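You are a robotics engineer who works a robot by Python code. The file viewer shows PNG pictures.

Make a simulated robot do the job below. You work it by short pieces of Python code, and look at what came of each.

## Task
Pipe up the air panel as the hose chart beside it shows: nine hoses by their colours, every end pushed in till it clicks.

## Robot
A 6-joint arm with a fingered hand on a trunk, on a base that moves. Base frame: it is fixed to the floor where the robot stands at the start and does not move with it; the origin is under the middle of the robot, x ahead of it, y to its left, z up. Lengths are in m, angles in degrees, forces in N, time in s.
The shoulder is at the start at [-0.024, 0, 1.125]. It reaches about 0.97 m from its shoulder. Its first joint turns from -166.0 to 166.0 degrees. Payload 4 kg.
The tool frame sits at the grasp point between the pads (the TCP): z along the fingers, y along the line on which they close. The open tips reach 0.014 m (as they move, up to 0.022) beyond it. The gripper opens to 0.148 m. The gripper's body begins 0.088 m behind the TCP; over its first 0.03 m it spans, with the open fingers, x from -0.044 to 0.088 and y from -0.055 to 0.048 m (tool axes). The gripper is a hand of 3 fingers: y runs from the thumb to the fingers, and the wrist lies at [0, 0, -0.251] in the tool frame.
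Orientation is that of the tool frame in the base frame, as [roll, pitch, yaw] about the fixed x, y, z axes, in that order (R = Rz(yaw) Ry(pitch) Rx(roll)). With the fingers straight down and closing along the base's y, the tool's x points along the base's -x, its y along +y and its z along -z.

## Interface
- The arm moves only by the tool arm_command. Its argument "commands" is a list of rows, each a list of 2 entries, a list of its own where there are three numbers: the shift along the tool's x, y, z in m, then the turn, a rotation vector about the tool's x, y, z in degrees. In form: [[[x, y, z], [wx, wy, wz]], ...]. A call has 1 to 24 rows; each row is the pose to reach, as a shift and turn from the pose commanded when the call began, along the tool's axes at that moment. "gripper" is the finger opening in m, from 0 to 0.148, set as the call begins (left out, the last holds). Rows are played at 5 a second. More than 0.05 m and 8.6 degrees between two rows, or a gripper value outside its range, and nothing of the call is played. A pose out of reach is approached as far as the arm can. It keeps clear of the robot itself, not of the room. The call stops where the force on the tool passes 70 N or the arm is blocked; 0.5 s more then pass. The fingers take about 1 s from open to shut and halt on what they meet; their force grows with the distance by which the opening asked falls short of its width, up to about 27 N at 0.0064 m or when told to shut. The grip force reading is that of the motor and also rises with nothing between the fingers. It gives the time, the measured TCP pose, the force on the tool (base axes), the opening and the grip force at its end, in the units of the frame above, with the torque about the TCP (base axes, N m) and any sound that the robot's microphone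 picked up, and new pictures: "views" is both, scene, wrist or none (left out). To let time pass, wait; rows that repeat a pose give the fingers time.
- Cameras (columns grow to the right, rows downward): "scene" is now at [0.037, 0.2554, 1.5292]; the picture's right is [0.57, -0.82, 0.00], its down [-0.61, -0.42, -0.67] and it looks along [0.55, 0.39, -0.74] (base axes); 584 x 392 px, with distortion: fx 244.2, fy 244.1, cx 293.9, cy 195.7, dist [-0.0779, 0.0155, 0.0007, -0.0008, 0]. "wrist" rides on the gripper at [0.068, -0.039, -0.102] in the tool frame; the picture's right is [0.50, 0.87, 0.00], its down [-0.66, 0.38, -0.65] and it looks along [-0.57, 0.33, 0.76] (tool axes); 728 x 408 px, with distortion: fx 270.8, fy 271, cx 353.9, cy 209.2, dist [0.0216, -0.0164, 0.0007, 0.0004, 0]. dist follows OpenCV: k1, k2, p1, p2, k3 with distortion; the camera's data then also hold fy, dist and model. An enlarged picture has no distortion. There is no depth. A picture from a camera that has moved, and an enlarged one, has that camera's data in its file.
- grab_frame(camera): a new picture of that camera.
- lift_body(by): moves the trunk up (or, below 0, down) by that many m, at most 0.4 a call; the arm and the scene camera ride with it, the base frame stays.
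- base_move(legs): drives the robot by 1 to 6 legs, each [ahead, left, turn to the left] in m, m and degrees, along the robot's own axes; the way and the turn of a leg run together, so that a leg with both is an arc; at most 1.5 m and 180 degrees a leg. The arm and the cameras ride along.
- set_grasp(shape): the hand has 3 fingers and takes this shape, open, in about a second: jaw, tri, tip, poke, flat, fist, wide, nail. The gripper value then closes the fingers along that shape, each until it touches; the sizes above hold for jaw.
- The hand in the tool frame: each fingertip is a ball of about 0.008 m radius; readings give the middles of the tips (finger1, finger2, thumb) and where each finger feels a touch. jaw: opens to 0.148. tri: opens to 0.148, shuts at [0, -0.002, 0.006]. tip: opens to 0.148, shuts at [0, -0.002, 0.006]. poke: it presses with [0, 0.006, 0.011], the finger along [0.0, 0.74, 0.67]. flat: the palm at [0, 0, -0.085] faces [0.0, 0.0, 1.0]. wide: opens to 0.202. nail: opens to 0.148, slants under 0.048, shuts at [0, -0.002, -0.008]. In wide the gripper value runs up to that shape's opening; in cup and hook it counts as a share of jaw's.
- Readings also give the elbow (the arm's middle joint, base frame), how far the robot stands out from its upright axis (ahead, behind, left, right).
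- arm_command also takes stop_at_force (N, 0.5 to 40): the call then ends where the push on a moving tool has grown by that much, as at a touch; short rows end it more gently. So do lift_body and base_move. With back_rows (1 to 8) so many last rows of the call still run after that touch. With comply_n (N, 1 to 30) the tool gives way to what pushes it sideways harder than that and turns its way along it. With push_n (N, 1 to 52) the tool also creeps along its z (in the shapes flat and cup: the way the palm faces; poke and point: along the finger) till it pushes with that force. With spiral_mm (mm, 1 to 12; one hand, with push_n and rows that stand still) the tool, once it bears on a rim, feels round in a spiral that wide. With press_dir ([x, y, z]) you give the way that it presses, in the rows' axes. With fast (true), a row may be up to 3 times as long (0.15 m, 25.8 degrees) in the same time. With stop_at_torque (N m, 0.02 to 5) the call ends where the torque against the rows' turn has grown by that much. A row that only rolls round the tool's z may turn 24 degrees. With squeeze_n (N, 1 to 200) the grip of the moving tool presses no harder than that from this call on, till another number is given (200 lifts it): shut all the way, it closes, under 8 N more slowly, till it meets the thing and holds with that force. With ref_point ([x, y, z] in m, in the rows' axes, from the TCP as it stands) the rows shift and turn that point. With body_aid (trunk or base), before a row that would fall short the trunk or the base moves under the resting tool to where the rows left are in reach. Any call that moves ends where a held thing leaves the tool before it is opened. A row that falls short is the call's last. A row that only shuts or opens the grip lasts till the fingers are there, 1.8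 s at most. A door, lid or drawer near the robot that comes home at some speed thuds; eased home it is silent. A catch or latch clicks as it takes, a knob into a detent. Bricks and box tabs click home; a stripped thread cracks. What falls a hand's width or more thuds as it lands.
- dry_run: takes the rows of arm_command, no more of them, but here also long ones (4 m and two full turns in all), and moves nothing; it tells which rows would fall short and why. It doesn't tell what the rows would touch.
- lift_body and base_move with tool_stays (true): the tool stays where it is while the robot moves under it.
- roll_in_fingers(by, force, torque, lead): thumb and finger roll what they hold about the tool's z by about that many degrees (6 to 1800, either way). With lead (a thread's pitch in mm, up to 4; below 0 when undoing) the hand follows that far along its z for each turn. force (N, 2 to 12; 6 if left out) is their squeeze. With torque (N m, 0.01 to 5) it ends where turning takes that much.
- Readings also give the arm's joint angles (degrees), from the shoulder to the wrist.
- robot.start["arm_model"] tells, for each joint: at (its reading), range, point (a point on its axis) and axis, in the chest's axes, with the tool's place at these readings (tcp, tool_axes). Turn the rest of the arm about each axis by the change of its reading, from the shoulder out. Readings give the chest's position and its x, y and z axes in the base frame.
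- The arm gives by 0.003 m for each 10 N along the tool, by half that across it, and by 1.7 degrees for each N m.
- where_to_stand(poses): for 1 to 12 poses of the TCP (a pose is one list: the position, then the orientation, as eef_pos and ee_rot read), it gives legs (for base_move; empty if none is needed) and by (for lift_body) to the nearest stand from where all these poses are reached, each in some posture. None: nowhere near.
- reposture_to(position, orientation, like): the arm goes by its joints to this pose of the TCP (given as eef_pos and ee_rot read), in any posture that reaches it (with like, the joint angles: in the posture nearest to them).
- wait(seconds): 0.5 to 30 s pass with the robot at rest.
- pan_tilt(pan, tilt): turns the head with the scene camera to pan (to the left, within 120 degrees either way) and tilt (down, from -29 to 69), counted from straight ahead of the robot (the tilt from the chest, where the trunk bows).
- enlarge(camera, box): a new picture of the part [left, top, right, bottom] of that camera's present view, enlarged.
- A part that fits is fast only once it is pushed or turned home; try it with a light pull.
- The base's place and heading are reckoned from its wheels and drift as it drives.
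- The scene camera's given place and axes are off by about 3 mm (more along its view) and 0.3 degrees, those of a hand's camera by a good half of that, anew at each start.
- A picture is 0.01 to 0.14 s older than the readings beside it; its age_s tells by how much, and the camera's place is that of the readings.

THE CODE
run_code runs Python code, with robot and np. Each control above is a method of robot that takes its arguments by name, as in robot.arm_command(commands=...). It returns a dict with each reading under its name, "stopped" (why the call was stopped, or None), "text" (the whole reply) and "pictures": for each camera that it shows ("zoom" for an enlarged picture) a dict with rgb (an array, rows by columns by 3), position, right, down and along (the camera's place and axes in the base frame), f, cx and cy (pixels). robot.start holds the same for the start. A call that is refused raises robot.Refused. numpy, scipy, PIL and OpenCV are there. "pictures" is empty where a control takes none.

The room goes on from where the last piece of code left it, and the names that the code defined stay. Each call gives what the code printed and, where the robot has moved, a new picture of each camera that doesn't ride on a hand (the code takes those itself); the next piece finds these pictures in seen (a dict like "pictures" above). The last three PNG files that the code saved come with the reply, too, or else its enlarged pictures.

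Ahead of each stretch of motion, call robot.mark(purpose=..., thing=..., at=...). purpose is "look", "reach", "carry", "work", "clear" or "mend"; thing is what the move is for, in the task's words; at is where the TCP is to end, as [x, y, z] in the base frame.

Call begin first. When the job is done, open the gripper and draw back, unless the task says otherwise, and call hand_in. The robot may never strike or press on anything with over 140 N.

Request:
begin()

```text
The code runs in /workdir/runs/start0.
clock: 0.0
eef_pos: [0.3455, -0.0055, 0.988]
ee_rot: [-179.9, 0.0, 180.0]
ft_force: [0.2, -0.4, 0.1]
moment: [0.01, 0.04, -0.01]
gripper_width: 0.1478
grasp_force: 0.0
shape: jaw
fingertips: [[0.0709, 0.0405, 0.0062], [-0.0715, 0.0415, 0.0058], [-0.0002, -0.0817, 0.0059]]
joint angles: [0.8, 5.4, 0.0, 127.6, 0.2, 39.4, -91.0]
elbow: [0.0967, 0.0002, 1.48]
trunk travel left (down, up): [-0.275, 0.042]
robot x, y, heading: [-0.0007, -0.0006, -0.2]
stands out: [0.428, 0.278, 0.392, 0.26]
chest position: [-0.055, -0.0015, 1.1295]
chest axes: [[0.9912, 0.0, -0.1322], [0.0, 1.0, 0.0], [0.1322, 0.0, 0.9912]]
head pan, tilt: [35.0, 47.7]
at 0 s; pictures: scene
```

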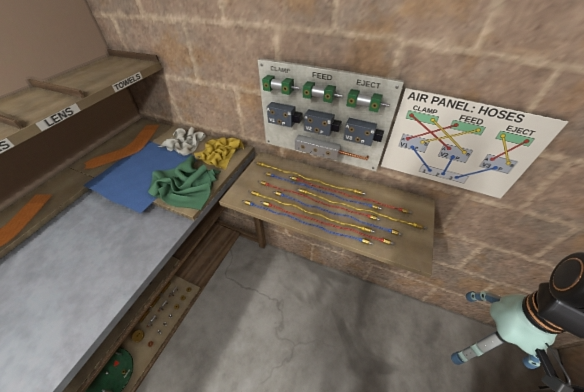

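```python
print(robot.start.keys())
print({k:v for k,v in robot.start.items() if k not in('pictures','text')})
for k,p in robot.start['pictures'].items():
    print(k,{a:b for a,b in p.items() if a!='rgb'})
from PIL import Image
def save(p,name): Image.fromarray(np.asarray(p['rgb']).astype('uint8')).save(name)
z1=robot.enlarge(camera='scene',box=[385,80,575,205])['pictures']['zoom']; save(z1,'z1.png')
z2=robot.enlarge(camera='scene',box=[250,55,410,175])['pictures']['zoom']; save(z2,'z2.png')
z3=robot.enlarge(camera='scene',box=[215,145,445,280])['pictures']['zoom']; save(z3,'z3.png')
print({a:b for a,b in z1.items() if a!='rgb'},z1['rgb'].shape)
```

```text
dict_keys(['stopped', 'text', 'clock', 'eef_pos', 'ee_rot', 'ft_force', 'moment', 'gripper_width', 'grasp_force', 'shape', 'fingertips', 'joint angles', 'elbow', 'trunk travel left (down, up)', 'robot x, y, heading', 'stands out', 'chest position', 'chest axes', 'head pan, tilt', 'pictures', 'arm_model'])
{'stopped': None, 'clock': 0.0, 'eef_pos': [0.3455, -0.0055, 0.988], 'ee_rot': [-179.9, 0.0, 180.0], 'ft_force': [0.2, -0.4, 0.1], 'moment': [0.01, 0.04, -0.01], 'gripper_width': 0.1478, 'grasp_force': 0.0, 'shape': 'jaw', 'fingertips': [[0.0709, 0.0405, 0.0062], [-0.0715, 0.0415, 0.0058], [-0.0002, -0.0817, 0.0059]], 'joint angles': [0.8, 5.4, 0.0, 127.6, 0.2, 39.4, -91.0], 'elbow': [0.0967, 0.0002, 1.48], 'trunk travel left (down, up)': [-0.275, 0.042], 'robot x, y, heading': [-0.0007, -0.0006, -0.2], 'stands out': [0.428, 0.278, 0.392, 0.26], 'chest position': [-0.055, -0.0015, 1.1295], 'chest axes': [[0.9912, 0.0, -0.1322], [0.0, 1.0, 0.0], [0.1322, 0.0, 0.9912]], 'head pan, tilt': [35.0, 47.7], 'arm_model': {'at': [0.83, 5.42, 0.0, 127.61, 0.17, 39.37, -90.96], 'range': [[-164.0, 164.0], [-84.0, 118.0], [0.0,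 0.0], [2.0, 147.0], [-164.0, 164.0], [-115.0, 115.0], [-172.0, 172.0]], 'point': [[0.03, 0.0, -0.1675], [0.03, 0.0, 0.0], [0.0406, -0.0002, 0.1118], [0.1032, -0.0011, 0.3691], [0.21, -0.0026, 0.3215], [0.3818, -0.0051, 0.1611], [0.391, -0.0051, 0.0917]], 'axis': [[0.0, 0.0, -1.0], [0.0144, 0.9999, 0.0], [0.0, 0.0, 0.0], [0.0144, 0.9999, 0.0], [0.731, -0.0106, -0.6823], [0.0165, 0.9999, 0.0022], [0.1323, 0.0, -0.9912]], 'slides': [False, False, False, False, False, False, False], 'tcp': [0.4149, -0.0051, -0.0874], 'tool_axes': [[-0.9912, -0.0001, -0.1323], [-0.0001, 1.0, 0.0], [0.1323, 0.0, -0.9912]]}}
scene {'position': array([0.037 , 0.2554, 1.5292]), 'right': array([ 0.5741, -0.8188,  0.    ]), 'down': array([-0.6058, -0.4247, -0.6728]), 'along': array([ 0.5509,  0.3862, -0.7398]), 'f': 244.2, 'cx': 293.9, 'cy': 195.7, 'fy': 244.1, 'dist': array([-0.0779,  0.0155,  0.0007, -0.0008,  0.    ]), 'model': 'radial', 'age_s': 0.044}
wrist {'position': array([ 0.2796, -0.0441,  1.0894]), 'right': array([-4.999e-01,  8.661e-01,  6.000e-04]), 'down': array([0.6554, 0.3777, 0.6541]), 'along': array([ 0.5663,  0.3273, -0.7564]), 'f': 270.8, 'cx': 353.9, 'cy': 209.2, 'fy': 271.0, 'dist': array([ 0.0216, -0.0164,  0.0007,  0.0004,  0.    ]), 'model': 'radial', 'age_s': 0.027}
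{'position': array([0.037 , 0.2554, 1.5292]), 'right': array([ 0.5741, -0.8188,  0.    ]), 'down': array([-0.6058, -0.4247, -0.6728]), 'along': array([ 0.5509,  0.3862, -0.7398]), 'f': 651.9, 'cx': -246.1, 'cy': 353.6, 'age_s': 0.044} (391, 584, 3)
at 0 s; pictures: z1.png, z2.png, z3.png
```

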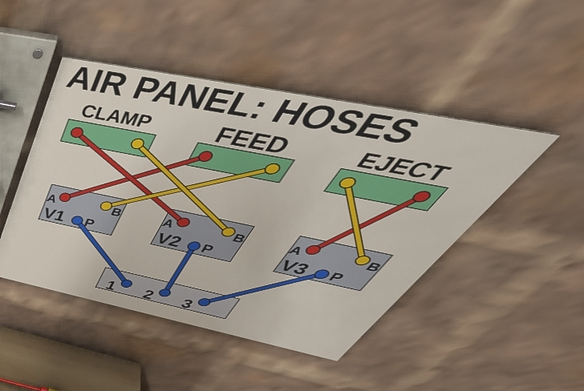

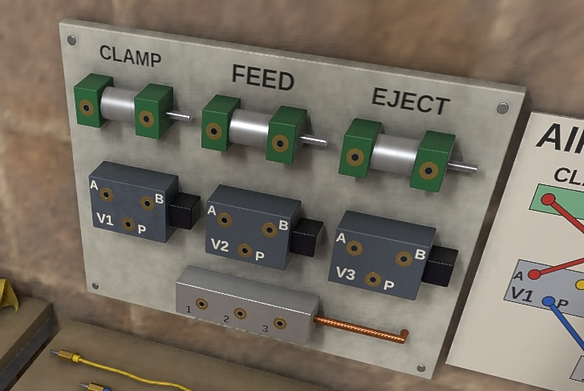

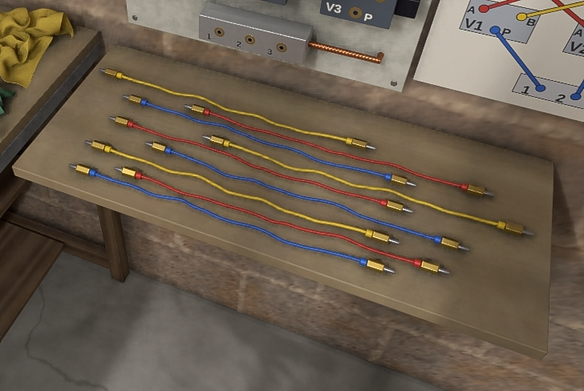

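```python
S0=robot.start['pictures']['scene']; W0=robot.start['pictures']['wrist']
save(W0,'w0.png')
z=robot.enlarge(camera='scene',box=[235,155,335,222])['pictures']['zoom']; save(z,'z1.png'); Z0a=z
z=robot.enlarge(camera='scene',box=[330,185,430,252])['pictures']['zoom']; save(z,'z2.png'); Z0b=z
print(robot.start['text'])
```

```text
clock: 0.0
eef_pos: [0.3455, -0.0055, 0.988]
ee_rot: [-179.9, 0.0, 180.0]
ft_force: [0.2, -0.4, 0.1]
moment: [0.01, 0.04, -0.01]
gripper_width: 0.1478
grasp_force: 0.0
shape: jaw
fingertips: [[0.0709, 0.0405, 0.0062], [-0.0715, 0.0415, 0.0058], [-0.0002, -0.0817, 0.0059]]
joint angles: [0.8, 5.4, 0.0, 127.6, 0.2, 39.4, -91.0]
elbow: [0.0967, 0.0002, 1.48]
trunk travel left (down, up): [-0.275, 0.042]
robot x, y, heading: [-0.0007, -0.0006, -0.2]
stands out: [0.428, 0.278, 0.392, 0.26]
chest position: [-0.055, -0.0015, 1.1295]
chest axes: [[0.9912, 0.0, -0.1322], [0.0, 1.0, 0.0], [0.1322, 0.0, 0.9912]]
head pan, tilt: [35.0, 47.7]
at 0 s; pictures: w0.png, z1.png, z2.png
```

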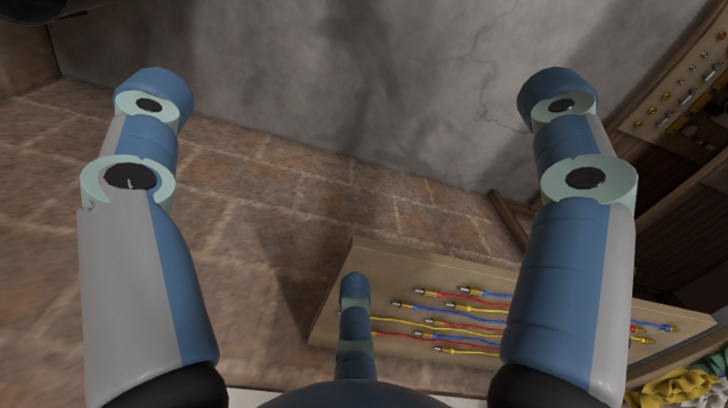

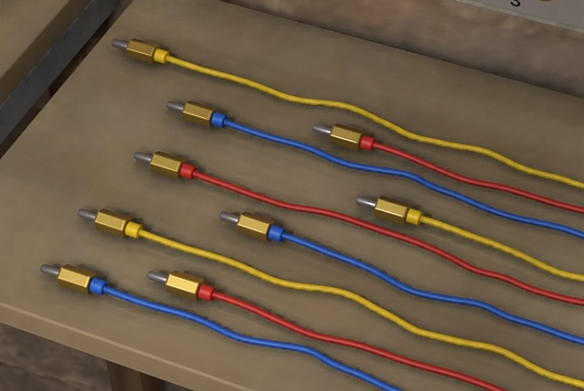

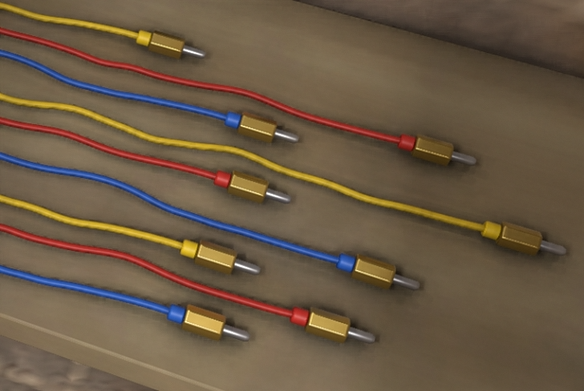

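```python
import cv2
from scipy.spatial.transform import Rotation as Rot
np.set_printoptions(precision=4,suppress=True,linewidth=160)
def ray(p,u,v):
    f=p['f']; fy=p.get('fy',f)
    K=np.array([[f,0,p['cx']],[0,fy,p['cy']],[0,0,1.]])
    d=np.array(p['dist'],float) if 'dist' in p and p['dist'] is not None else np.zeros(5)
    n=cv2.undistortPointsIter(np.array([[[u,v]]],float),K,d,None,None,(cv2.TERM_CRITERIA_COUNT,50,0))[0,0]
    r=n[0]*np.array(p['right'])+n[1]*np.array(p['down'])+np.array(p['along'])
    return np.array(p['position'],float),r/np.linalg.norm(r)
def proj(p,X):
    X=np.atleast_2d(X)-np.array(p['position'])
    c=np.stack([X@np.array(p['right']),X@np.array(p['down']),X@np.array(p['along'])],1)
    f=p['f']; fy=p.get('fy',f)
    K=np.array([[f,0,p['cx']],[0,fy,p['cy']],[0,0,1.]])
    d=np.array(p['dist'],float) if 'dist' in p and p['dist'] is not None else np.zeros(5)
    uv,_=cv2.projectPoints(c,np.zeros(3),np.zeros(3),K,d)
    return uv[:,0,:].squeeze()
def tri(*obs):
    A=np.zeros((3,3));b=np.zeros(3);rs=[]
    for p,u,v in obs:
        o,d=ray(p,u,v);M=np.eye(3)-np.outer(d,d);A+=M;b+=M@o;rs.append((o,M))
    X=np.linalg.solve(A,b)
    return X,[round(float(np.linalg.norm(M@(X-o))),4) for o,M in rs]
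def onplane(p,u,v,n,c):
    o,d=ray(p,u,v);n=np.array(n,float);return o+d*(c-o@n)/(d@n)
z=robot.enlarge(camera='wrist',box=[370,265,520,365])['pictures']['zoom']; save(z,'z1.png'); ZW0=z
print(z['rgb'].shape)
z=robot.enlarge(camera='wrist',box=[580,280,728,380])['pictures']['zoom']; save(z,'z2.png'); ZW0b=z
```

```text
(409, 728, 3)
at 0 s; pictures: z1.png, z2.png
```

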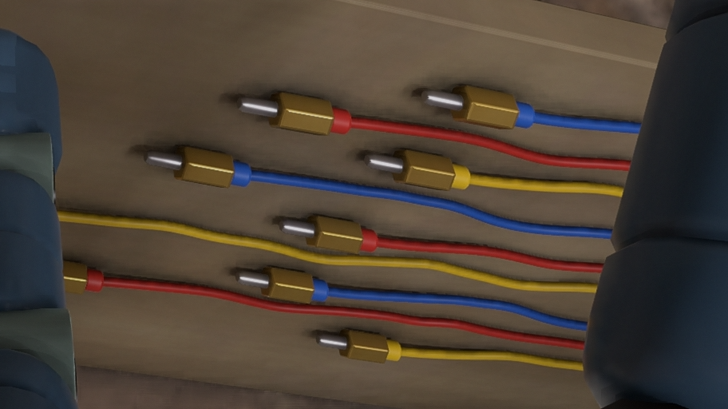

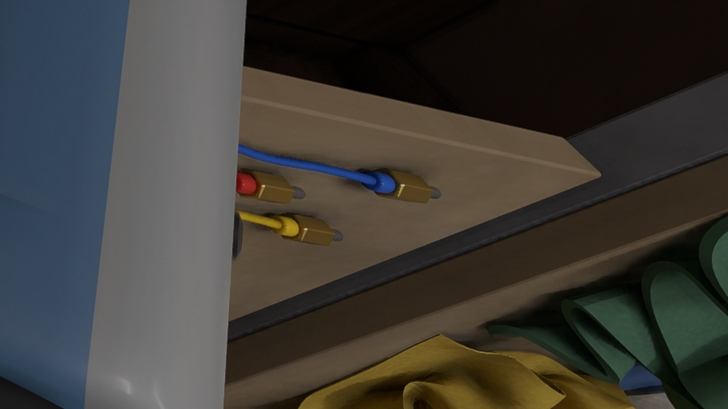

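```python
pairs={'blue1':((204,322),(491,107)),'red1':((329,325),(304,113)),'yel1':((216,256),(429,169)),'blue2':((373,273),(207,167)),'red2':((248,189),(338,233)),'blue3':((258,128),(291,286)),'yel3':((167,46),(367,346))}
for k,(a,b) in pairs.items():
    print(k,*tri((Z0b,*a),(ZW0,*b)))
tips={'blue1':((248,336),(424,98)),'red1':((375,339),(240,104))}
for k,(a,b) in tips.items():
    print(k,*tri((Z0b,*a),(ZW0,*b)))
print('blue1 L',*tri((Z0a,75,278),(ZW0b,410,187)))
print('yel1 L',*tri((Z0a,110,222),(ZW0b,313,231)))
# shelf corners
for nm,uv in {'FL':(219,203),'FR':(431,274),'BR':(434,197),'BL':(252,159)}.items():
    print(nm,onplane(S0,*uv,[0,0,1],0.8))
print('FR',*tri((S0,431,274),(W0,353,245)))
print('FL',*tri((S0,219,203),(W0,714,321)))
```

```text
blue1 [0.508  0.3047 0.8546] [0.0016, 0.0016]
red1 [0.5467 0.2462 0.8546] [0.0018, 0.0018]
yel1 [0.5537 0.3175 0.8543] [0.002, 0.002]
blue2 [0.5958 0.2377 0.8546] [0.0013, 0.0013]
red2 [0.6122 0.3214 0.854 ] [0.0014, 0.0014]
blue3 [0.6606 0.3352 0.855 ] [0.0015, 0.0015]
yel3 [0.6943 0.4131 0.8543] [0.0013, 0.0013]
blue1 [0.5167 0.2807 0.8524] [0.0004, 0.0004]
red1 [0.5539 0.2216 0.854 ] [0.0012, 0.0012]
blue1 L [0.4141 0.7264 0.8537] [0.0008, 0.0008]
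yel1 L [0.4636 0.7407 0.8535] [0.0005, 0.0005]
FL [0.378  0.8563 0.8   ]
FR [0.5548 0.0814 0.8   ]
BR [0.9063 0.1587 0.8   ]
BL [0.658 0.931 0.8  ]
FR [0.521  0.0928 0.8447] [0.0018, 0.0018]
FL [0.3631 0.8269 0.8367] [0.002, 0.002]
at 0 s; pictures: none, as the robot has not moved
```

```python
for nm,uv in {'FL':(219,203),'FR':(431,271),'BR':(434,197),'BL':(252,159)}.items():
    print(nm,onplane(S0,*uv,[0,0,1],0.848))
zs=robot.enlarge(camera='scene',box=[215,145,445,280])['pictures']['zoom']
C={nm:onplane(zs,*uv,[0,0,1],0.848) for nm,uv in {'FL':(12,167),'FR':(549,352),'BR':(553,164),'BL':(111,44)}.items()}
print(C)
for a,b in (('FL','FR'),('BL','BR')):
    d=C[a]-C[b]; print(np.degrees(np.arctan2(d[1],d[0]))-90,np.linalg.norm(d))
d=C['BR']-C['FR']; print(np.degrees(np.arctan2(d[1],d[0])),np.linalg.norm(d))
d=C['BL']-C['FL']; print(np.degrees(np.arctan2(d[1],d[0])),np.linalg.norm(d))
zp=robot.enlarge(camera='scene',box=[250,55,410,175])['pictures']['zoom']
th=np.radians(12.3); N=np.array([np.cos(th),np.sin(th),0]); U=np.array([-np.sin(th),np.cos(th),0])
cw=C['BR']@N; print('wall',cw,C['BL']@N)
ports0={'CL':(87,107),'CR':(147,119),'FL':(214,131),'FR':(280,144),'EL':(355,157),'ER':(428,171),'V1A':(106,194),'V1B':(147,203),'V1P':(128,224),'V2A':(225,220),'V2B':(269,230),'V2P':(245,251),'V3A':(354,248),'V3B':(403,259),'V3P':(373,280),'M1':(201,304),'M2':(240,314),'M3':(280,323)}
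for k,uv in ports0.items():
    X=onplane(zp,*uv,N,cw-0.05); print(k,round(X@U,4),round(X[2],4))
for k,uv in {'TL':(58,21),'TR':(525,91),'BL':(86,290),'BR':(427,381)}.items():
    X=onplane(zp,*uv,N,cw-0.012); print(k,round(X@U,4),round(X[2],4))
```

```text
FL [0.3556 0.8167 0.848 ]
FR [0.5306 0.0955 0.848 ]
BR [0.8491 0.165  0.848 ]
BL [0.6171 0.8866 0.848 ]
{'FL': array([0.3609, 0.8216, 0.848 ]), 'FR': array([0.5223, 0.0896, 0.848 ]), 'BR': array([0.8331, 0.1586, 0.848 ]), 'BL': array([0.6741, 0.8949, 0.848 ])}
12.429413914701911 0.7495961114387576
12.188158115586859 0.7533341994016703
12.51191391388978 0.31841721115881094
13.17586325187508 0.32161623543809287
wall 0.8477889793096118 0.8492594936068902
CL 0.6367 1.1884
CR 0.5677 1.1876
FL 0.4942 1.188
FR 0.4252 1.1873
EL 0.3508 1.1883
ER 0.2819 1.1879
V1A 0.6215 1.0933
V1B 0.5704 1.0932
V1P 0.5955 1.0613
V2A 0.4774 1.0932
V2B 0.4272 1.0927
V2P 0.452 1.0608
V3A 0.3347 1.0933
V3B 0.2838 1.0929
V3P 0.3084 1.0609
M1 0.5021 0.9748
M2 0.452 0.9745
M3 0.4022 0.976
TL 0.6836 1.2536
TR 0.2213 1.2553
BL 0.6832 0.9206
BR 0.2226 0.9154
at 0 s; pictures: 009_zoom.png, 010_zoom.png
```

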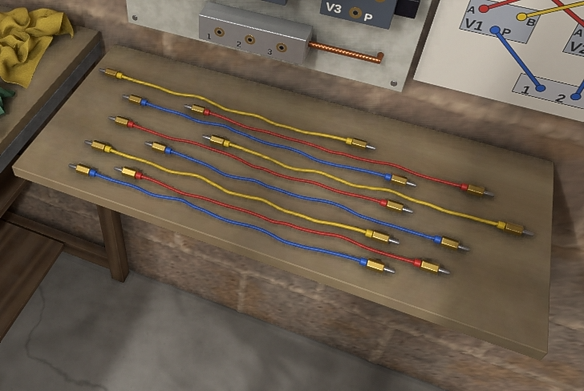

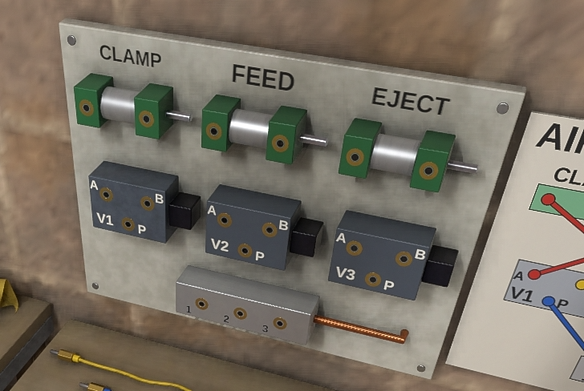

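```python
z=robot.enlarge(camera='scene',box=[434,270,584,392])['pictures']['zoom']; save(z,'z1.png'); ZH=z
z=robot.enlarge(camera='wrist',box=[400,275,480,320])['pictures']['zoom']; save(z,'z2.png'); ZWp=z
z=robot.enlarge(camera='scene',box=[352,222,412,262])['pictures']['zoom']; save(z,'z3.png'); ZSp=z
print(ZWp['f'],ZSp['f'])
```

```text
2467.4 2278.9
at 0 s; pictures: z1.png, z2.png, z3.png
```

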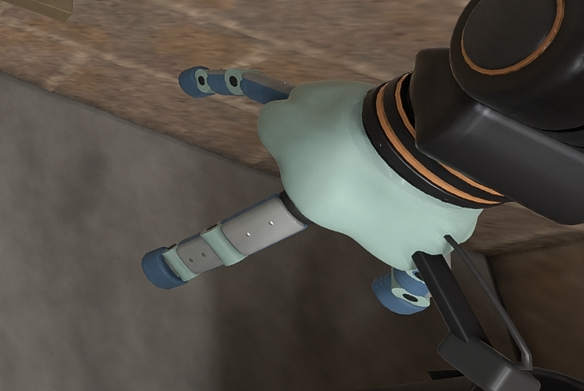

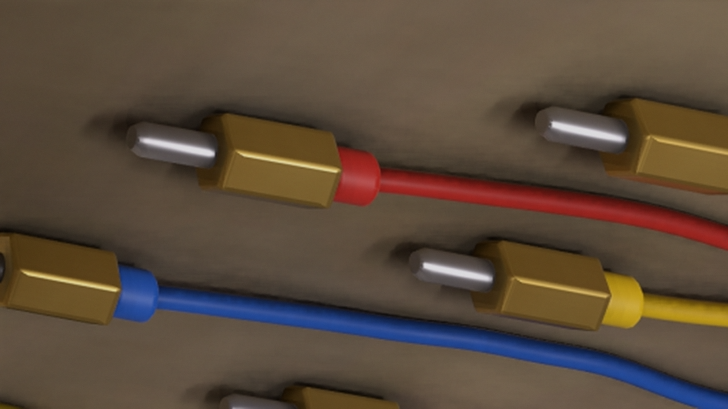

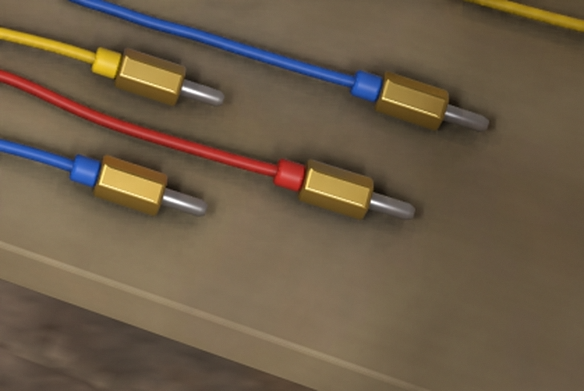

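```python
pts=[(415,211),(370,201),(304,181),(279,174)]
P=[onplane(ZSp,*uv,[0,0,1],0.8545) for uv in pts]
print([round(float(np.linalg.norm(P[i+1]-P[i])),4) for i in range(3)])
pts=[(128,139),(216,152),(336,173),(380,180)]
P=[onplane(ZWp,*uv,[0,0,1],0.8545) for uv in pts]
print([round(float(np.linalg.norm(P[i+1]-P[i])),4) for i in range(3)])
def Rof(r): return Rot.from_euler('xyz',r['ee_rot'],degrees=True).as_matrix()
R0=Rof(robot.start); p0=np.array(robot.start['eef_pos'])
# finger joint discs in the wrist picture: plane of the thumb (tool x=0), offset by half width
def totool(X): return R0.T@(X-p0)
for hw in (0.009,0.011):
  for uv in [(152,90),(149,104),(130,176),(150,385)]:
    o,d=ray(W0,*uv); o=totool(o); d=R0.T@d
    X=o+d*(hw-o[0])/d[0]; print(hw,uv,X)
print(proj(W0,np.array([p0+R0@np.array(t) for t in robot.start['fingertips']])))
print(proj(ZH,np.array([p0+R0@np.array(t) for t in robot.start['fingertips']])))
# finger 1 in scene zoom
for uv in [(203,80),(234,80),(283,100)]:
    o,d=ray(ZH,*uv); o=totool(o); d=R0.T@d
    nrm=np.array([0.5,0.866,0]); X=o+d*(0.009-o@nrm)/(d@nrm); print('f2',X,X@np.array([-0.866,0.5,0]))
z=robot.enlarge(camera='wrist',box=[40,40,400,408])['pictures']['zoom']; save(z,'z2.png')
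```

```text
[0.0147, 0.0219, 0.0084]
[0.0161, 0.0227, 0.0083]
0.009 (152, 90) [ 0.009  -0.0807 -0.0099]
0.009 (149, 104) [ 0.009  -0.0775 -0.0179]
0.009 (130, 176) [ 0.009  -0.066  -0.0482]
0.009 (150, 385) [ 0.009  -0.042  -0.0873]
0.011 (152, 90) [ 0.011  -0.0792 -0.0132]
0.011 (149, 104) [ 0.011  -0.0761 -0.0208]
0.011 (130, 176) [ 0.011  -0.065  -0.0501]
0.011 (150, 385) [ 0.011  -0.0419 -0.0878]
[[539.0905  94.8437]
 [354.8093 282.7276]
 [170.1077  96.8704]]
[[153.4185 265.8222]
 [186.4446  83.0419]
 [378.9086 287.9575]]
f2 [-0.059   0.0445 -0.0258] 0.07331861359852618
f2 [-0.0501  0.0393 -0.0556] 0.06303362319633712
f2 [-0.0295  0.0274 -0.0887] 0.03925399844744511
at 0 s; pictures: z2.png
```

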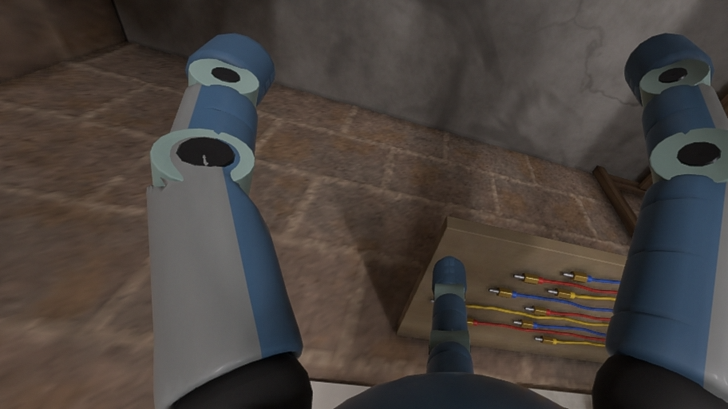

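```python
import time
AM=robot.start['arm_model']
idx=[0,1,3,4,5,6]
q_at=np.array(AM['at'])[idx]; JP=np.array(AM['point'])[idx]; JA=np.array(AM['axis'])[idx]; JA/=np.linalg.norm(JA,axis=1)[:,None]
JR=np.array(AM['range'])[idx]
T_at=np.eye(4); T_at[:3,:3]=Rot.from_matrix(np.array(AM['tool_axes']).T).as_matrix(); T_at[:3,3]=AM['tcp']
def fk(q,ret=False):
    T=np.eye(4); pts=[]
    for i in range(6):
        pts.append(T[:3,:3]@JP[i]+T[:3,3])
        R=Rot.from_rotvec(JA[i]*np.radians(q[i]-q_at[i])).as_matrix()
        M=np.eye(4);M[:3,:3]=R;M[:3,3]=JP[i]-R@JP[i];T=T@M
    T=T@T_at
    return (T,pts) if ret else T
def chestT(r):
    T=np.eye(4);T[:3,:3]=np.array(r['chest axes']).T;T[:3,3]=r['chest position'];return T
print(chestT(robot.start)@fk(q_at))
from scipy.optimize import least_squares
def ik(Tc,p,R,q0):
    Td=np.eye(4);Td[:3,:3]=R;Td[:3,3]=p;Td=np.linalg.inv(Tc)@Td
    def f(q):
        T=fk(q);return np.r_[(T[:3,3]-Td[:3,3])*10,Rot.from_matrix(T[:3,:3]@Td[:3,:3].T).as_rotvec()]
    s=least_squares(f,q0,x_scale=30);return s.x,np.abs(s.fun).max()
Z=np.array([0,0,1.])
def W(n,u,z): return n*N+u*U+z*Z
def toW(X): X=np.asarray(X); return np.array([X@N,X@U,X[...,2]]).T
def graspR(a,alpha,top='thumb',w=Z):
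    a=np.array(a,float);a/=np.linalg.norm(a);w=w-a*(w@a);w/=np.linalg.norm(w);al=np.radians(alpha)
    z=a*np.cos(al)-w*np.sin(al);y=-(a*np.sin(al)+w*np.cos(al));x=np.cross(y,z)
    R=np.stack([x,y,z],1)
    if top=='f1': R=R@Rot.from_euler('z',-120,degrees=True).as_matrix()
    return R
def azim(d): d=np.radians(d); return N*np.cos(d)+U*np.sin(d)
def chest_at(n,u,hd=12.3):
    T=np.eye(4);T[:3,:3]=Rot.from_euler('z',hd,degrees=True).as_matrix();T[:3,3]=W(n,u,0);return T@chestT(robot.start)
print('bench edge',[toW(onplane(S0,*uv,[0,0,1],z)) for uv in [(255,147),(66,391)] for z in (0.85,0.9)])
for top in('thumb','f1'):
  for (nr,ur) in [(0.12,0.25)]:
    Tc=chest_at(nr,ur); print(top,nr,ur)
    for nm,p,R in [('pickR',W(.56,.19,.867),graspR(azim(-90),30,top)),('pickRfar',W(.74,.09,.867),graspR(azim(-90),30,top)),('pickL',W(.56,.62,.867),graspR(azim(90),30,top)),('pickLfar',W(.74,.62,.867),graspR(azim(90),30,top)),('pickL135',W(.58,.6,.867),graspR(azim(135),30,top)),('pickR135',W(.58,.15,.867),graspR(azim(-135),30,top)),
       ('M1',W(.78,.5,.975),graspR(N,20,top)),('V3B',W(.78,.284,1.093),graspR(N,20,top)),('ER',W(.78,.28,1.188),graspR(N,20,top)),('CL',W(.78,.637,1.188),graspR(N,20,top))]:
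        sols=[]
        for q0 in ([0,10,120,0,-30,0],[0,10,120,90,-60,-90],[0,10,120,-90,-60,90],[0,10,120,0,40,-90],[0,10,120,90,60,0],[0,10,120,-90,60,0]):
            q,e=ik(Tc,p,R,np.array(q0,float)); q=(q+180)%360-180
            if e<1e-3 and not any(np.abs(q-s).max()<1 for s in sols): sols.append(q)
        print(' ',nm,[np.round(s).astype(int).tolist() for s in sols])
```

```text
[[-1.     -0.0001  0.0001  0.3447]
 [-0.0001  1.      0.     -0.0066]
 [-0.0001  0.     -1.      0.988 ]
 [ 0.      0.      0.      1.    ]]
bench edge [array([0.8716, 0.7637, 0.85  ]), array([0.8141, 0.7253, 0.9   ]), array([-0.0993,  0.728 ,  0.85  ]), array([-0.0853,  0.6922,  0.9   ])]
thumb 0.12 0.25
  pickR [[-18, 49, 103, -64, 70, -20], [-18, 49, 103, 116, -70, 160]]
  pickRfar [[-5, 65, 60, -65, 74, -49], [-5, 65, 60, 115, -74, 131]]
  pickL [[-18, 49, 103, 94, 54, 24], [-18, 49, 103, -86, -54, -156]]
  pickLfar [[-13, 68, 54, 71, 61, 59], [-13, 68, 54, -109, -61, -121], [-13, 108, -30, 57, 81, 100]]
  pickL135 [[-17, 69, 51, 48, 90, 45], [-17, 69, 51, -132, -90, -135]]
  pickR135 [[-5, 64, 63, -35, 97, -27], [-5, 64, 63, 145, -97, 153]]
  M1 [[-29, 43, 101, 40, -47, 157], [-29, 43, 101, -140, 47, -23]]
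  V3B [[-5, 22, 114, 8, -34, 174], [-5, 22, 114, -172, 34, -6]]
  ER [[-4, 12, 110, 12, -20, 170], [-4, 12, 110, -168, 20, -10]]
  CL [[-42, 34, 77, 86, -41, 107], [-42, 34, 77, -94, 41, -73]]
f1 0.12 0.25
  pickR [[-18, 49, 103, 116, -70, 40], [-18, 49, 103, -64, 70, -140]]
  pickRfar [[-5, 65, 60, 115, -74, 11], [-5, 65, 60, -65, 74, -169]]
  pickL [[-18, 49, 103, -86, -54, 84], [-18, 49, 103, 94, 54, -96]]
  pickLfar [[-13, 68, 54, -109, -61, 119], [-13, 68, 54, 71, 61, -61]]
  pickL135 [[-17, 69, 51, -132, -90, 105], [-17, 69, 51, 48, 90, -75]]
  pickR135 [[-5, 64, 63, 145, -97, 33], [-5, 64, 63, -35, 97, -147]]
  M1 [[-29, 43, 101, 40, -47, 37], [-29, 43, 101, -140, 47, -143]]
  V3B [[-5, 22, 114, 8, -34, 54], [-5, 22, 114, -172, 34, -126]]
  ER [[-4, 12, 110, 12, -20, 50], [-4, 12, 110, -168, 20, -130]]
  CL [[-42, 34, 77, 86, -41, -13], [-42, 34, 77, -94, 41, 167]]
at 0 s; pictures: none, as the robot has not moved
```

```python
def eul(R): return Rot.from_matrix(R).as_euler('xyz',degrees=True)
PS=[('pickR',W(.56,.19,.867),graspR(azim(-90),30,'f1')),('pickRfar',W(.74,.09,.867),graspR(azim(-90),30,'f1')),('pickL',W(.56,.62,.867),graspR(azim(90),30,'f1')),('pickLfar',W(.74,.62,.867),graspR(azim(90),30,'f1')),('pickL135',W(.58,.6,.867),graspR(azim(135),30,'f1')),('pickR135',W(.58,.15,.867),graspR(azim(-135),30,'f1')),
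 ('M1',W(.78,.5,.975),graspR(N,20,'f1')),('V3B',W(.78,.284,1.093),graspR(N,20,'f1')),('ER',W(.78,.28,1.188),graspR(N,20,'f1')),('CL',W(.78,.637,1.188),graspR(N,20,'f1')),('CLpre',W(.68,.637,1.188),graspR(N,20,'f1')),('ERpre',W(.68,.28,1.188),graspR(N,20,'f1'))]
r=robot.where_to_stand(poses=[list(map(float,np.r_[p,eul(R)])) for _,p,R in PS]); print(r['text'])
for (nr,ur) in [(0.14,0.30),(0.18,0.30)]:
    Tc=chest_at(nr,ur); print(nr,ur)
    for nm,p,R in PS:
        q,e=ik(Tc,p,R,np.array([0,30,100,0,-50,50.]))
        T,pts=fk(q,True); el=Tc[:3,:3]@pts[2]+Tc[:3,3]
        print(' ',nm,np.round(q),round(e,4),'elbow',toW(el))
```

```text
legs: [[0.15, 0.375, 0.0]]
by: 0.0
0.14 0.3
  pickR [-13.  47. 110. 111. -66.  43.] 0.0 elbow [0.4332 0.3673 1.3137]
  pickRfar [ -1.  62.  68. 112. -69.  14.] 0.0 elbow [0.4785 0.3031 1.2216]
  pickL [-13.  47. 110. -87. -56.  78.] 0.0 elbow [0.4336 0.3647 1.314 ]
  pickLfar [  -9.   63.   65. -107.  -62.  111.] 0.0 elbow [0.4761 0.3553 1.2137]
  pickL135 [ -13.   64.   64. -134.  -87.   97.] 0.0 elbow [0.4721 0.3789 1.2115]
  pickR135 [ -0.  61.  70. 143. -92.  32.] 0.0 elbow [0.477  0.3012 1.2272]
  M1 [-25.  39. 109.  33. -50.  43.] 0.0 elbow [0.3885 0.41   1.3583]
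  V3B [  2.  19. 119.  -3. -36.  62.] 0.0 elbow [0.3178 0.293  1.4423]
  ER [  3.   9. 114.  -7. -21.  66.] 0.0 elbow [0.2597 0.294  1.4728]
  CL [-40.  26.  89.  78. -40.  -5.] 0.0 elbow [0.3096 0.4268 1.4207]
  CLpre [-48.  17. 106.  76. -48.   3.] 0.0 elbow [0.2581 0.4069 1.4561]
  ERpre [  3.  -4. 132.  -8. -26.  66.] 0.0 elbow [0.178  0.2976 1.4965]
0.18 0.3
  pickR [-15.  45. 117. 109. -65.  49.] 0.0 elbow [0.4653 0.3713 1.3251]
  pickRfar [ -1.  57.  80. 109. -66.  21.] 0.0 elbow [0.509  0.3033 1.2523]
  pickL [-14.  45. 118. -82. -56.  72.] 0.0 elbow [0.4658 0.3687 1.3253]
  pickLfar [ -10.   58.   78. -103.  -60.  103.] 0.0 elbow [0.5065 0.3566 1.2458]
  pickL135 [ -14.   59.   77. -133.  -82.   93.] 0.0 elbow [0.5024 0.3808 1.2437]
  pickR135 [ -0.  56.  82. 142. -86.  37.] 0.0 elbow [0.5074 0.3013 1.2566]
  M1 [-27.  36. 117.  33. -54.  45.] 0.0 elbow [0.415  0.4135 1.3717]
  V3B [  2.  15. 126.  -3. -39.  62.] 0.0 elbow [0.3347 0.2933 1.4559]
  ER [  3.   4. 122.  -7. -24.  66.] 0.0 elbow [0.2681 0.2952 1.4843]
  CL [-43.  22.  96.  77. -43.  -1.] 0.0 elbow [0.3281 0.4191 1.437 ]
  CLpre [-52.  14. 111.  77. -52.   5.] 0.0 elbow [0.2799 0.3985 1.466 ]
  ERpre [  4.  -9. 139.  -8. -27.  67.] 0.0 elbow [0.1819 0.3    1.5008]
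at 0 s; pictures: scene
```

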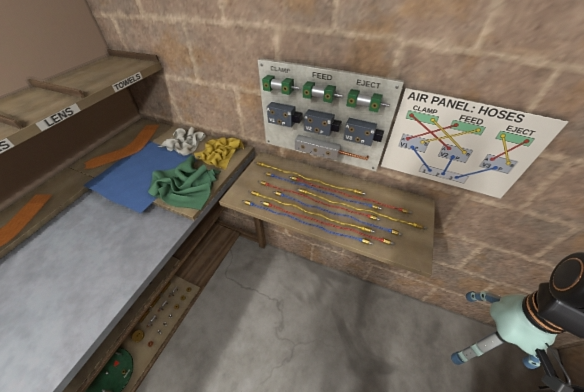

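```python
def zoom(cam,box,name=None):
    z=robot.enlarge(camera=cam,box=[float(b) for b in box])['pictures']['zoom']
    if name: save(z,name)
    return z
T0=[zoom('scene',b) for b in ([255,70,352,135],[300,80,397,145],[255,100,352,165],[295,105,392,170])]
goal=W(0.17,0.32,0); print(goal)
# leg as an arc: solve for the body-frame way that ends at the goal
hd0=np.radians(-0.2); dth=np.radians(12.5)
d=Rot.from_euler('z',-hd0).as_matrix()@(goal-np.array([-0.0007,-0.0006,0]))
V=np.array([[np.sin(dth),-(1-np.cos(dth))],[1-np.cos(dth),np.sin(dth)]])/dth
leg=np.linalg.solve(V,d[:2]); print(leg)
robot.mark(purpose='reach',thing='hoses on the shelf below the air panel',at=list(map(float,W(0.515,0.315,0.988))))
r=robot.base_move(legs=[[float(leg[0]),float(leg[1]),12.5]]); print(r['text'])
```

```text
[0.0979 0.3489 0.    ]
[0.1352 0.3378]
clock: 3.6
eef_pos: [0.4327, 0.4091, 0.9883]
ee_rot: [-180.0, 0.1, -167.9]
ft_force: [0.0, 0.2, 0.1]
moment: [0.01, -0.01, 0.01]
gripper_width: 0.1478
grasp_force: 0.0
shape: jaw
fingertips: [[0.0709, 0.0405, 0.0062], [-0.0715, 0.0415, 0.0058], [-0.0002, -0.0817, 0.0059]]
joint angles: [0.8, 5.4, 0.0, 127.6, 0.2, 39.4, -90.9]
elbow: [0.189, 0.3605, 1.4822]
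trunk travel left (down, up): [-0.275, 0.042]
robot x, y, heading: [0.0928, 0.3426, 12.0]
stands out: [0.428, 0.278, 0.392, 0.26]
chest position: [0.0406, 0.3313, 1.1298]
chest axes: [[0.9691, 0.2083, -0.1319], [-0.2101, 0.9777, 0.0005], [0.1291, 0.0273, 0.9913]]
head pan, tilt: [35.0, 47.7]
at 4 s; pictures: scene, 018_zoom.png, 019_zoom.png, 020_zoom.png
```

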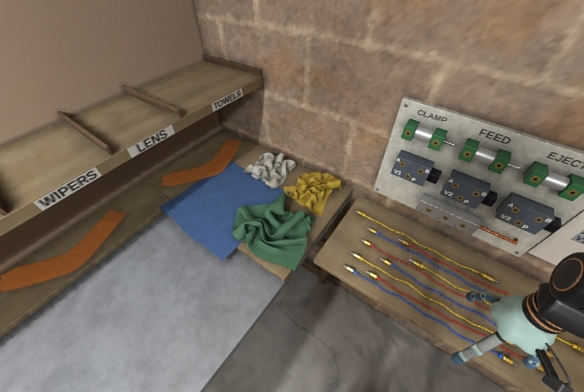

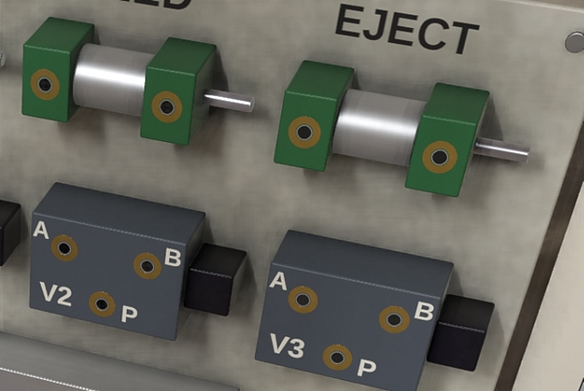

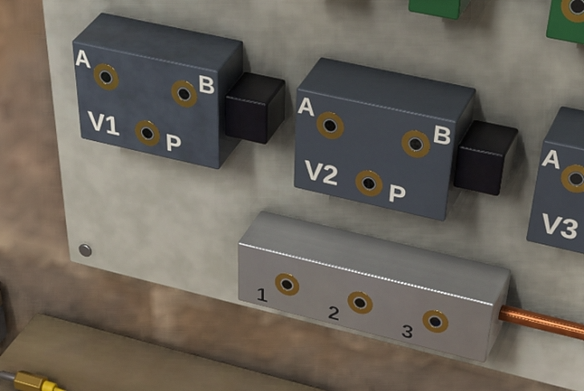

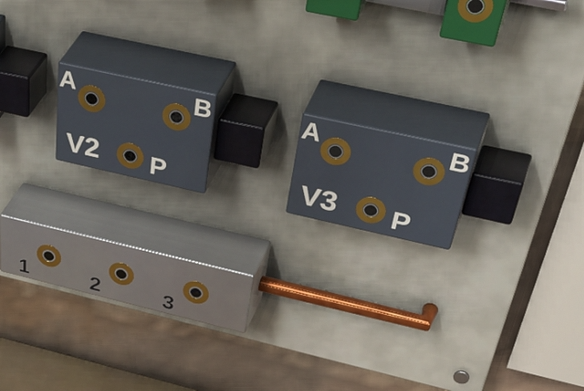

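```python
robot.mark(purpose='look',thing='air panel and hoses',at=r['eef_pos'])
r=robot.pan_tilt(pan=-18,tilt=40); print(r['text'])
S1=r['pictures']['scene']; print(toW(S1['position']))
W1=robot.grab_frame(camera='wrist')['pictures']['wrist']; save(W1,'w.png')
```

```text
clock: 5.2
eef_pos: [0.4329, 0.409, 0.9883]
ee_rot: [-180.0, 0.1, -167.9]
ft_force: [-0.1, -0.4, -0.1]
moment: [0.01, 0.0, 0.02]
gripper_width: 0.1478
grasp_force: 0.0
shape: jaw
fingertips: [[0.0709, 0.0405, 0.0062], [-0.0715, 0.0415, 0.0058], [-0.0002, -0.0817, 0.0059]]
joint angles: [0.8, 5.4, 0.0, 127.6, 0.2, 39.4, -91.0]
elbow: [0.189, 0.3605, 1.4822]
trunk travel left (down, up): [-0.275, 0.042]
robot x, y, heading: [0.0929, 0.3428, 12.0]
stands out: [0.428, 0.278, 0.356, 0.26]
chest position: [0.042, 0.3308, 1.1297]
chest axes: [[0.9691, 0.2082, -0.1322], [-0.2101, 0.9777, 0.0], [0.1293, 0.0278, 0.9912]]
head pan, tilt: [-17.9, 40.0]
[0.2187 0.4978 1.5403]
at 5 s; pictures: scene, w.png
```

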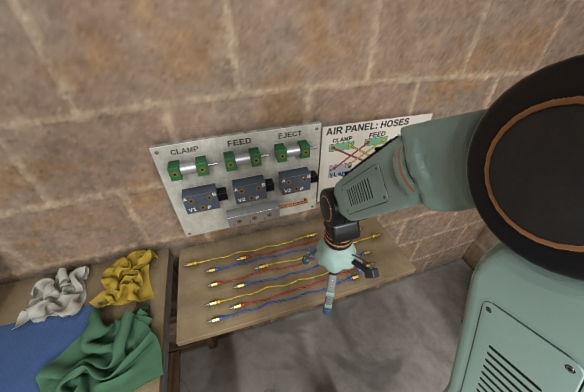

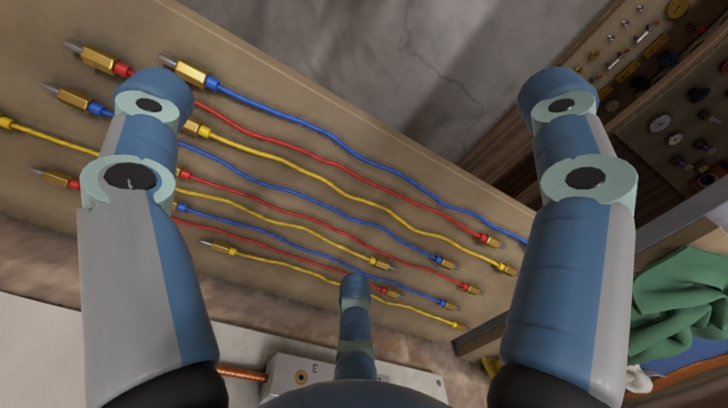

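```python
T1=[zoom('scene',b) for b in ([160,150,257,215],[222,138,319,203],[200,170,297,235])]
for i,z in enumerate(T1): save(z,f'z{i}.png')
TW1=zoom('wrist',[250,335,380,408])
ports_guess={k:onplane(zp,*uv,N,cw-0.05) for k,uv in ports0.items()}
for i,z in enumerate(T1): print({k:np.round(proj(z,X)).tolist() for k,X in ports_guess.items() if 0<proj(z,X)[0]<584 and 0<proj(z,X)[1]<391})
```

```text
{'CL': [77.0, 145.0], 'CR': [244.0, 119.0], 'FL': [412.0, 90.0], 'FR': [562.0, 67.0], 'V1A': [176.0, 304.0], 'V1B': [287.0, 282.0], 'V1P': [250.0, 342.0], 'V2A': [479.0, 245.0], 'V2B': [578.0, 227.0], 'V2P': [537.0, 284.0]}
{'FL': [37.0, 159.0], 'FR': [191.0, 135.0], 'EL': [347.0, 107.0], 'ER': [486.0, 84.0], 'V2A': [106.0, 317.0], 'V2B': [207.0, 298.0], 'V2P': [165.0, 357.0], 'V3A': [384.0, 263.0], 'V3B': [478.0, 245.0], 'V3P': [433.0, 303.0]}
{'V1B': [43.0, 163.0], 'V1P': [4.0, 223.0], 'V2A': [238.0, 125.0], 'V2B': [339.0, 106.0], 'V2P': [298.0, 164.0], 'V3A': [516.0, 70.0], 'V3P': [565.0, 110.0], 'M1': [224.0, 304.0], 'M2': [316.0, 284.0], 'M3': [405.0, 263.0]}
at 5 s; pictures: z0.png, z1.png, z2.png
```

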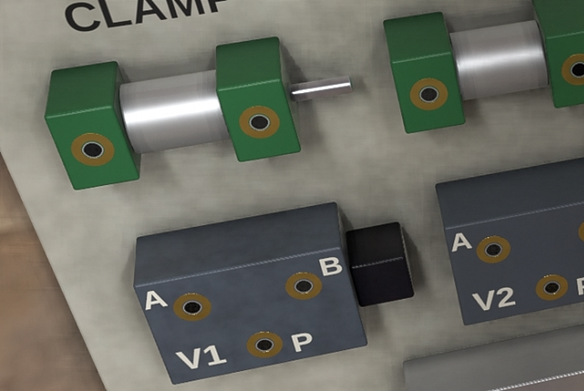

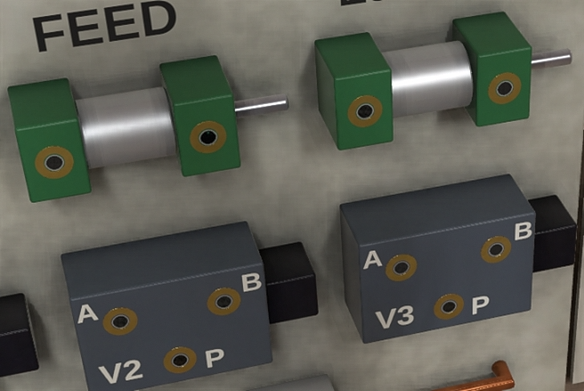

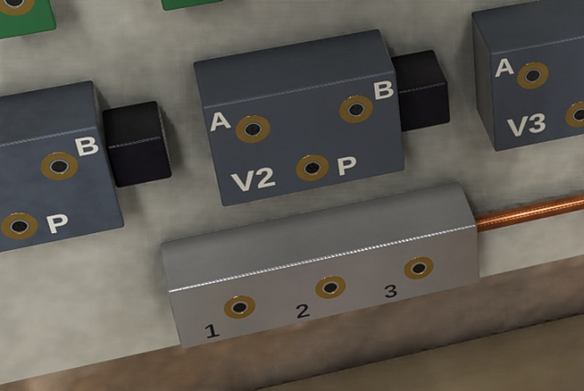

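```python
def port_px(p,uv,rad):
    im=np.asarray(p['rgb']).astype(float); u,v=int(round(uv[0])),int(round(uv[1])); R=int(rad)
    if u-R<0 or v-R<0 or u+R>=im.shape[1] or v+R>=im.shape[0]: return None
    s=im[v-R:v+R+1,u-R:u+R+1]
    m=((s[...,0]-s[...,2])>0.35*s[...,0])&(s[...,0]>s[...,1])&(s[...,0]>40)
    m=cv2.morphologyEx(m.astype('uint8'),cv2.MORPH_CLOSE,np.ones((3,3),'uint8'))
    cs,_=cv2.findContours(m,cv2.RETR_EXTERNAL,cv2.CHAIN_APPROX_NONE)
    if not cs: return None
    c=max(cs,key=cv2.contourArea)
    if len(c)<20 or c.min()==0 or c.max()==2*R: return None
    (x,y),(a,b),an=cv2.fitEllipse(c)
    return np.array([x+u-R,y+v-R]),(a,b)
obs0=[];obs1=[]
for z in T0:
    for k,X in ports_guess.items():
        e=port_px(z,proj(z,X),26)
        if e: obs0.append((k,z,e[0],e[1]))
for z in T1:
    for k,X in ports_guess.items():
        e=port_px(z,proj(z,X)+[15,4],30)
        if e: obs1.append((k,z,e[0],e[1]))
print(len(obs0),len(obs1),set(ports0)-{o[0] for o in obs0},set(ports0)-{o[0] for o in obs1})
for k in ports0:
    a=[o for o in obs0 if o[0]==k];b=[o for o in obs1 if o[0]==k]
    if a and b:
        X,e=tri((a[0][1],*a[0][2]),(b[0][1],*b[0][2])); print(k,toW(X),e,np.round(b[0][3],1))
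save(TW1,'z0.png')
print(proj(TW1,ports_guess['M3']))
```

```text
38 25 set() set()
CL [0.7794 0.6274 1.1966] [0.0, 0.0] [30.5 41.7]
CR [0.7788 0.5599 1.1969] [0.0001, 0.0001] [30.5 38.6]
FL [0.7785 0.4877 1.1971] [0.0002, 0.0002] [30.1 36.2]
FR [0.7782 0.4203 1.1972] [0.0003, 0.0003] [30.4 35.1]
EL [0.7772 0.3481 1.1977] [0.0004, 0.0004] [28.7 34.2]
ER [0.7762 0.2807 1.1983] [0.0005, 0.0005] [27.1 33.7]
V1A [0.7792 0.6116 1.1043] [0.0001, 0.0001] [26.1 36.8]
V1B [0.7788 0.5615 1.1045] [0.0002, 0.0002] [25.7 35.4]
V1P [0.7792 0.5865 1.0735] [0.0001, 0.0001] [24.4 34.9]
V2A [0.7781 0.4719 1.1049] [0.0003, 0.0003] [25.9 32.8]
V2B [0.7779 0.4218 1.105 ] [0.0004, 0.0004] [25.7 33.4]
V2P [0.7778 0.4466 1.0743] [0.0004, 0.0004] [24.  31.9]
V3A [0.7768 0.3323 1.1056] [0.0005, 0.0005] [24.5 32.1]
V3B [0.7761 0.2823 1.106 ] [0.0006, 0.0006] [23.6 31.1]
V3P [0.7763 0.3072 1.0751] [0.0005, 0.0005] [22.7 30.7]
M1 [0.7788 0.4948 0.9895] [0.0003, 0.0003] [21.7 31.1]
M2 [0.7785 0.4465 0.9897] [0.0004, 0.0004] [21.2 30.6]
M3 [0.7777 0.3983 0.9903] [0.0005, 0.0005] [20.9 29.8]
[305.6875 250.6062]
at 5 s; pictures: z0.png
```

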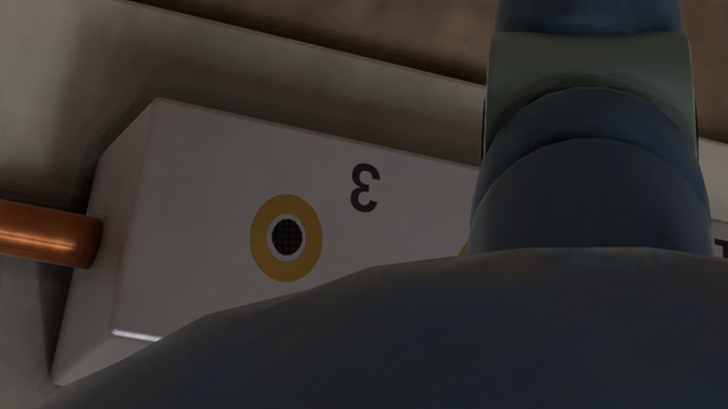

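```python
e=port_px(TW1,(286,237),60); print(e)
b=[o for o in obs1 if o[0]=='M3'][0]
X,er=tri((TW1,*e[0]),(b[1],*b[2])); print(toW(X),er, 'ring dia',max(e[1])/TW1['f']*((X-TW1['position'])@TW1['along']))
zA=zoom('scene',[180,250,290,330],'z0.png')
zB=zoom('wrist',[365,225,525,335],'z1.png')
zC=zoom('scene',[290,222,390,292],'z2.png')
```

```text
(array([285.6949, 237.7278]), (71.71531677246094, 87.05513763427734))
[0.7921 0.3956 0.9759] [0.0004, 0.0004] ring dia 0.01864117171775903
at 5 s; pictures: z0.png, z1.png, z2.png
```

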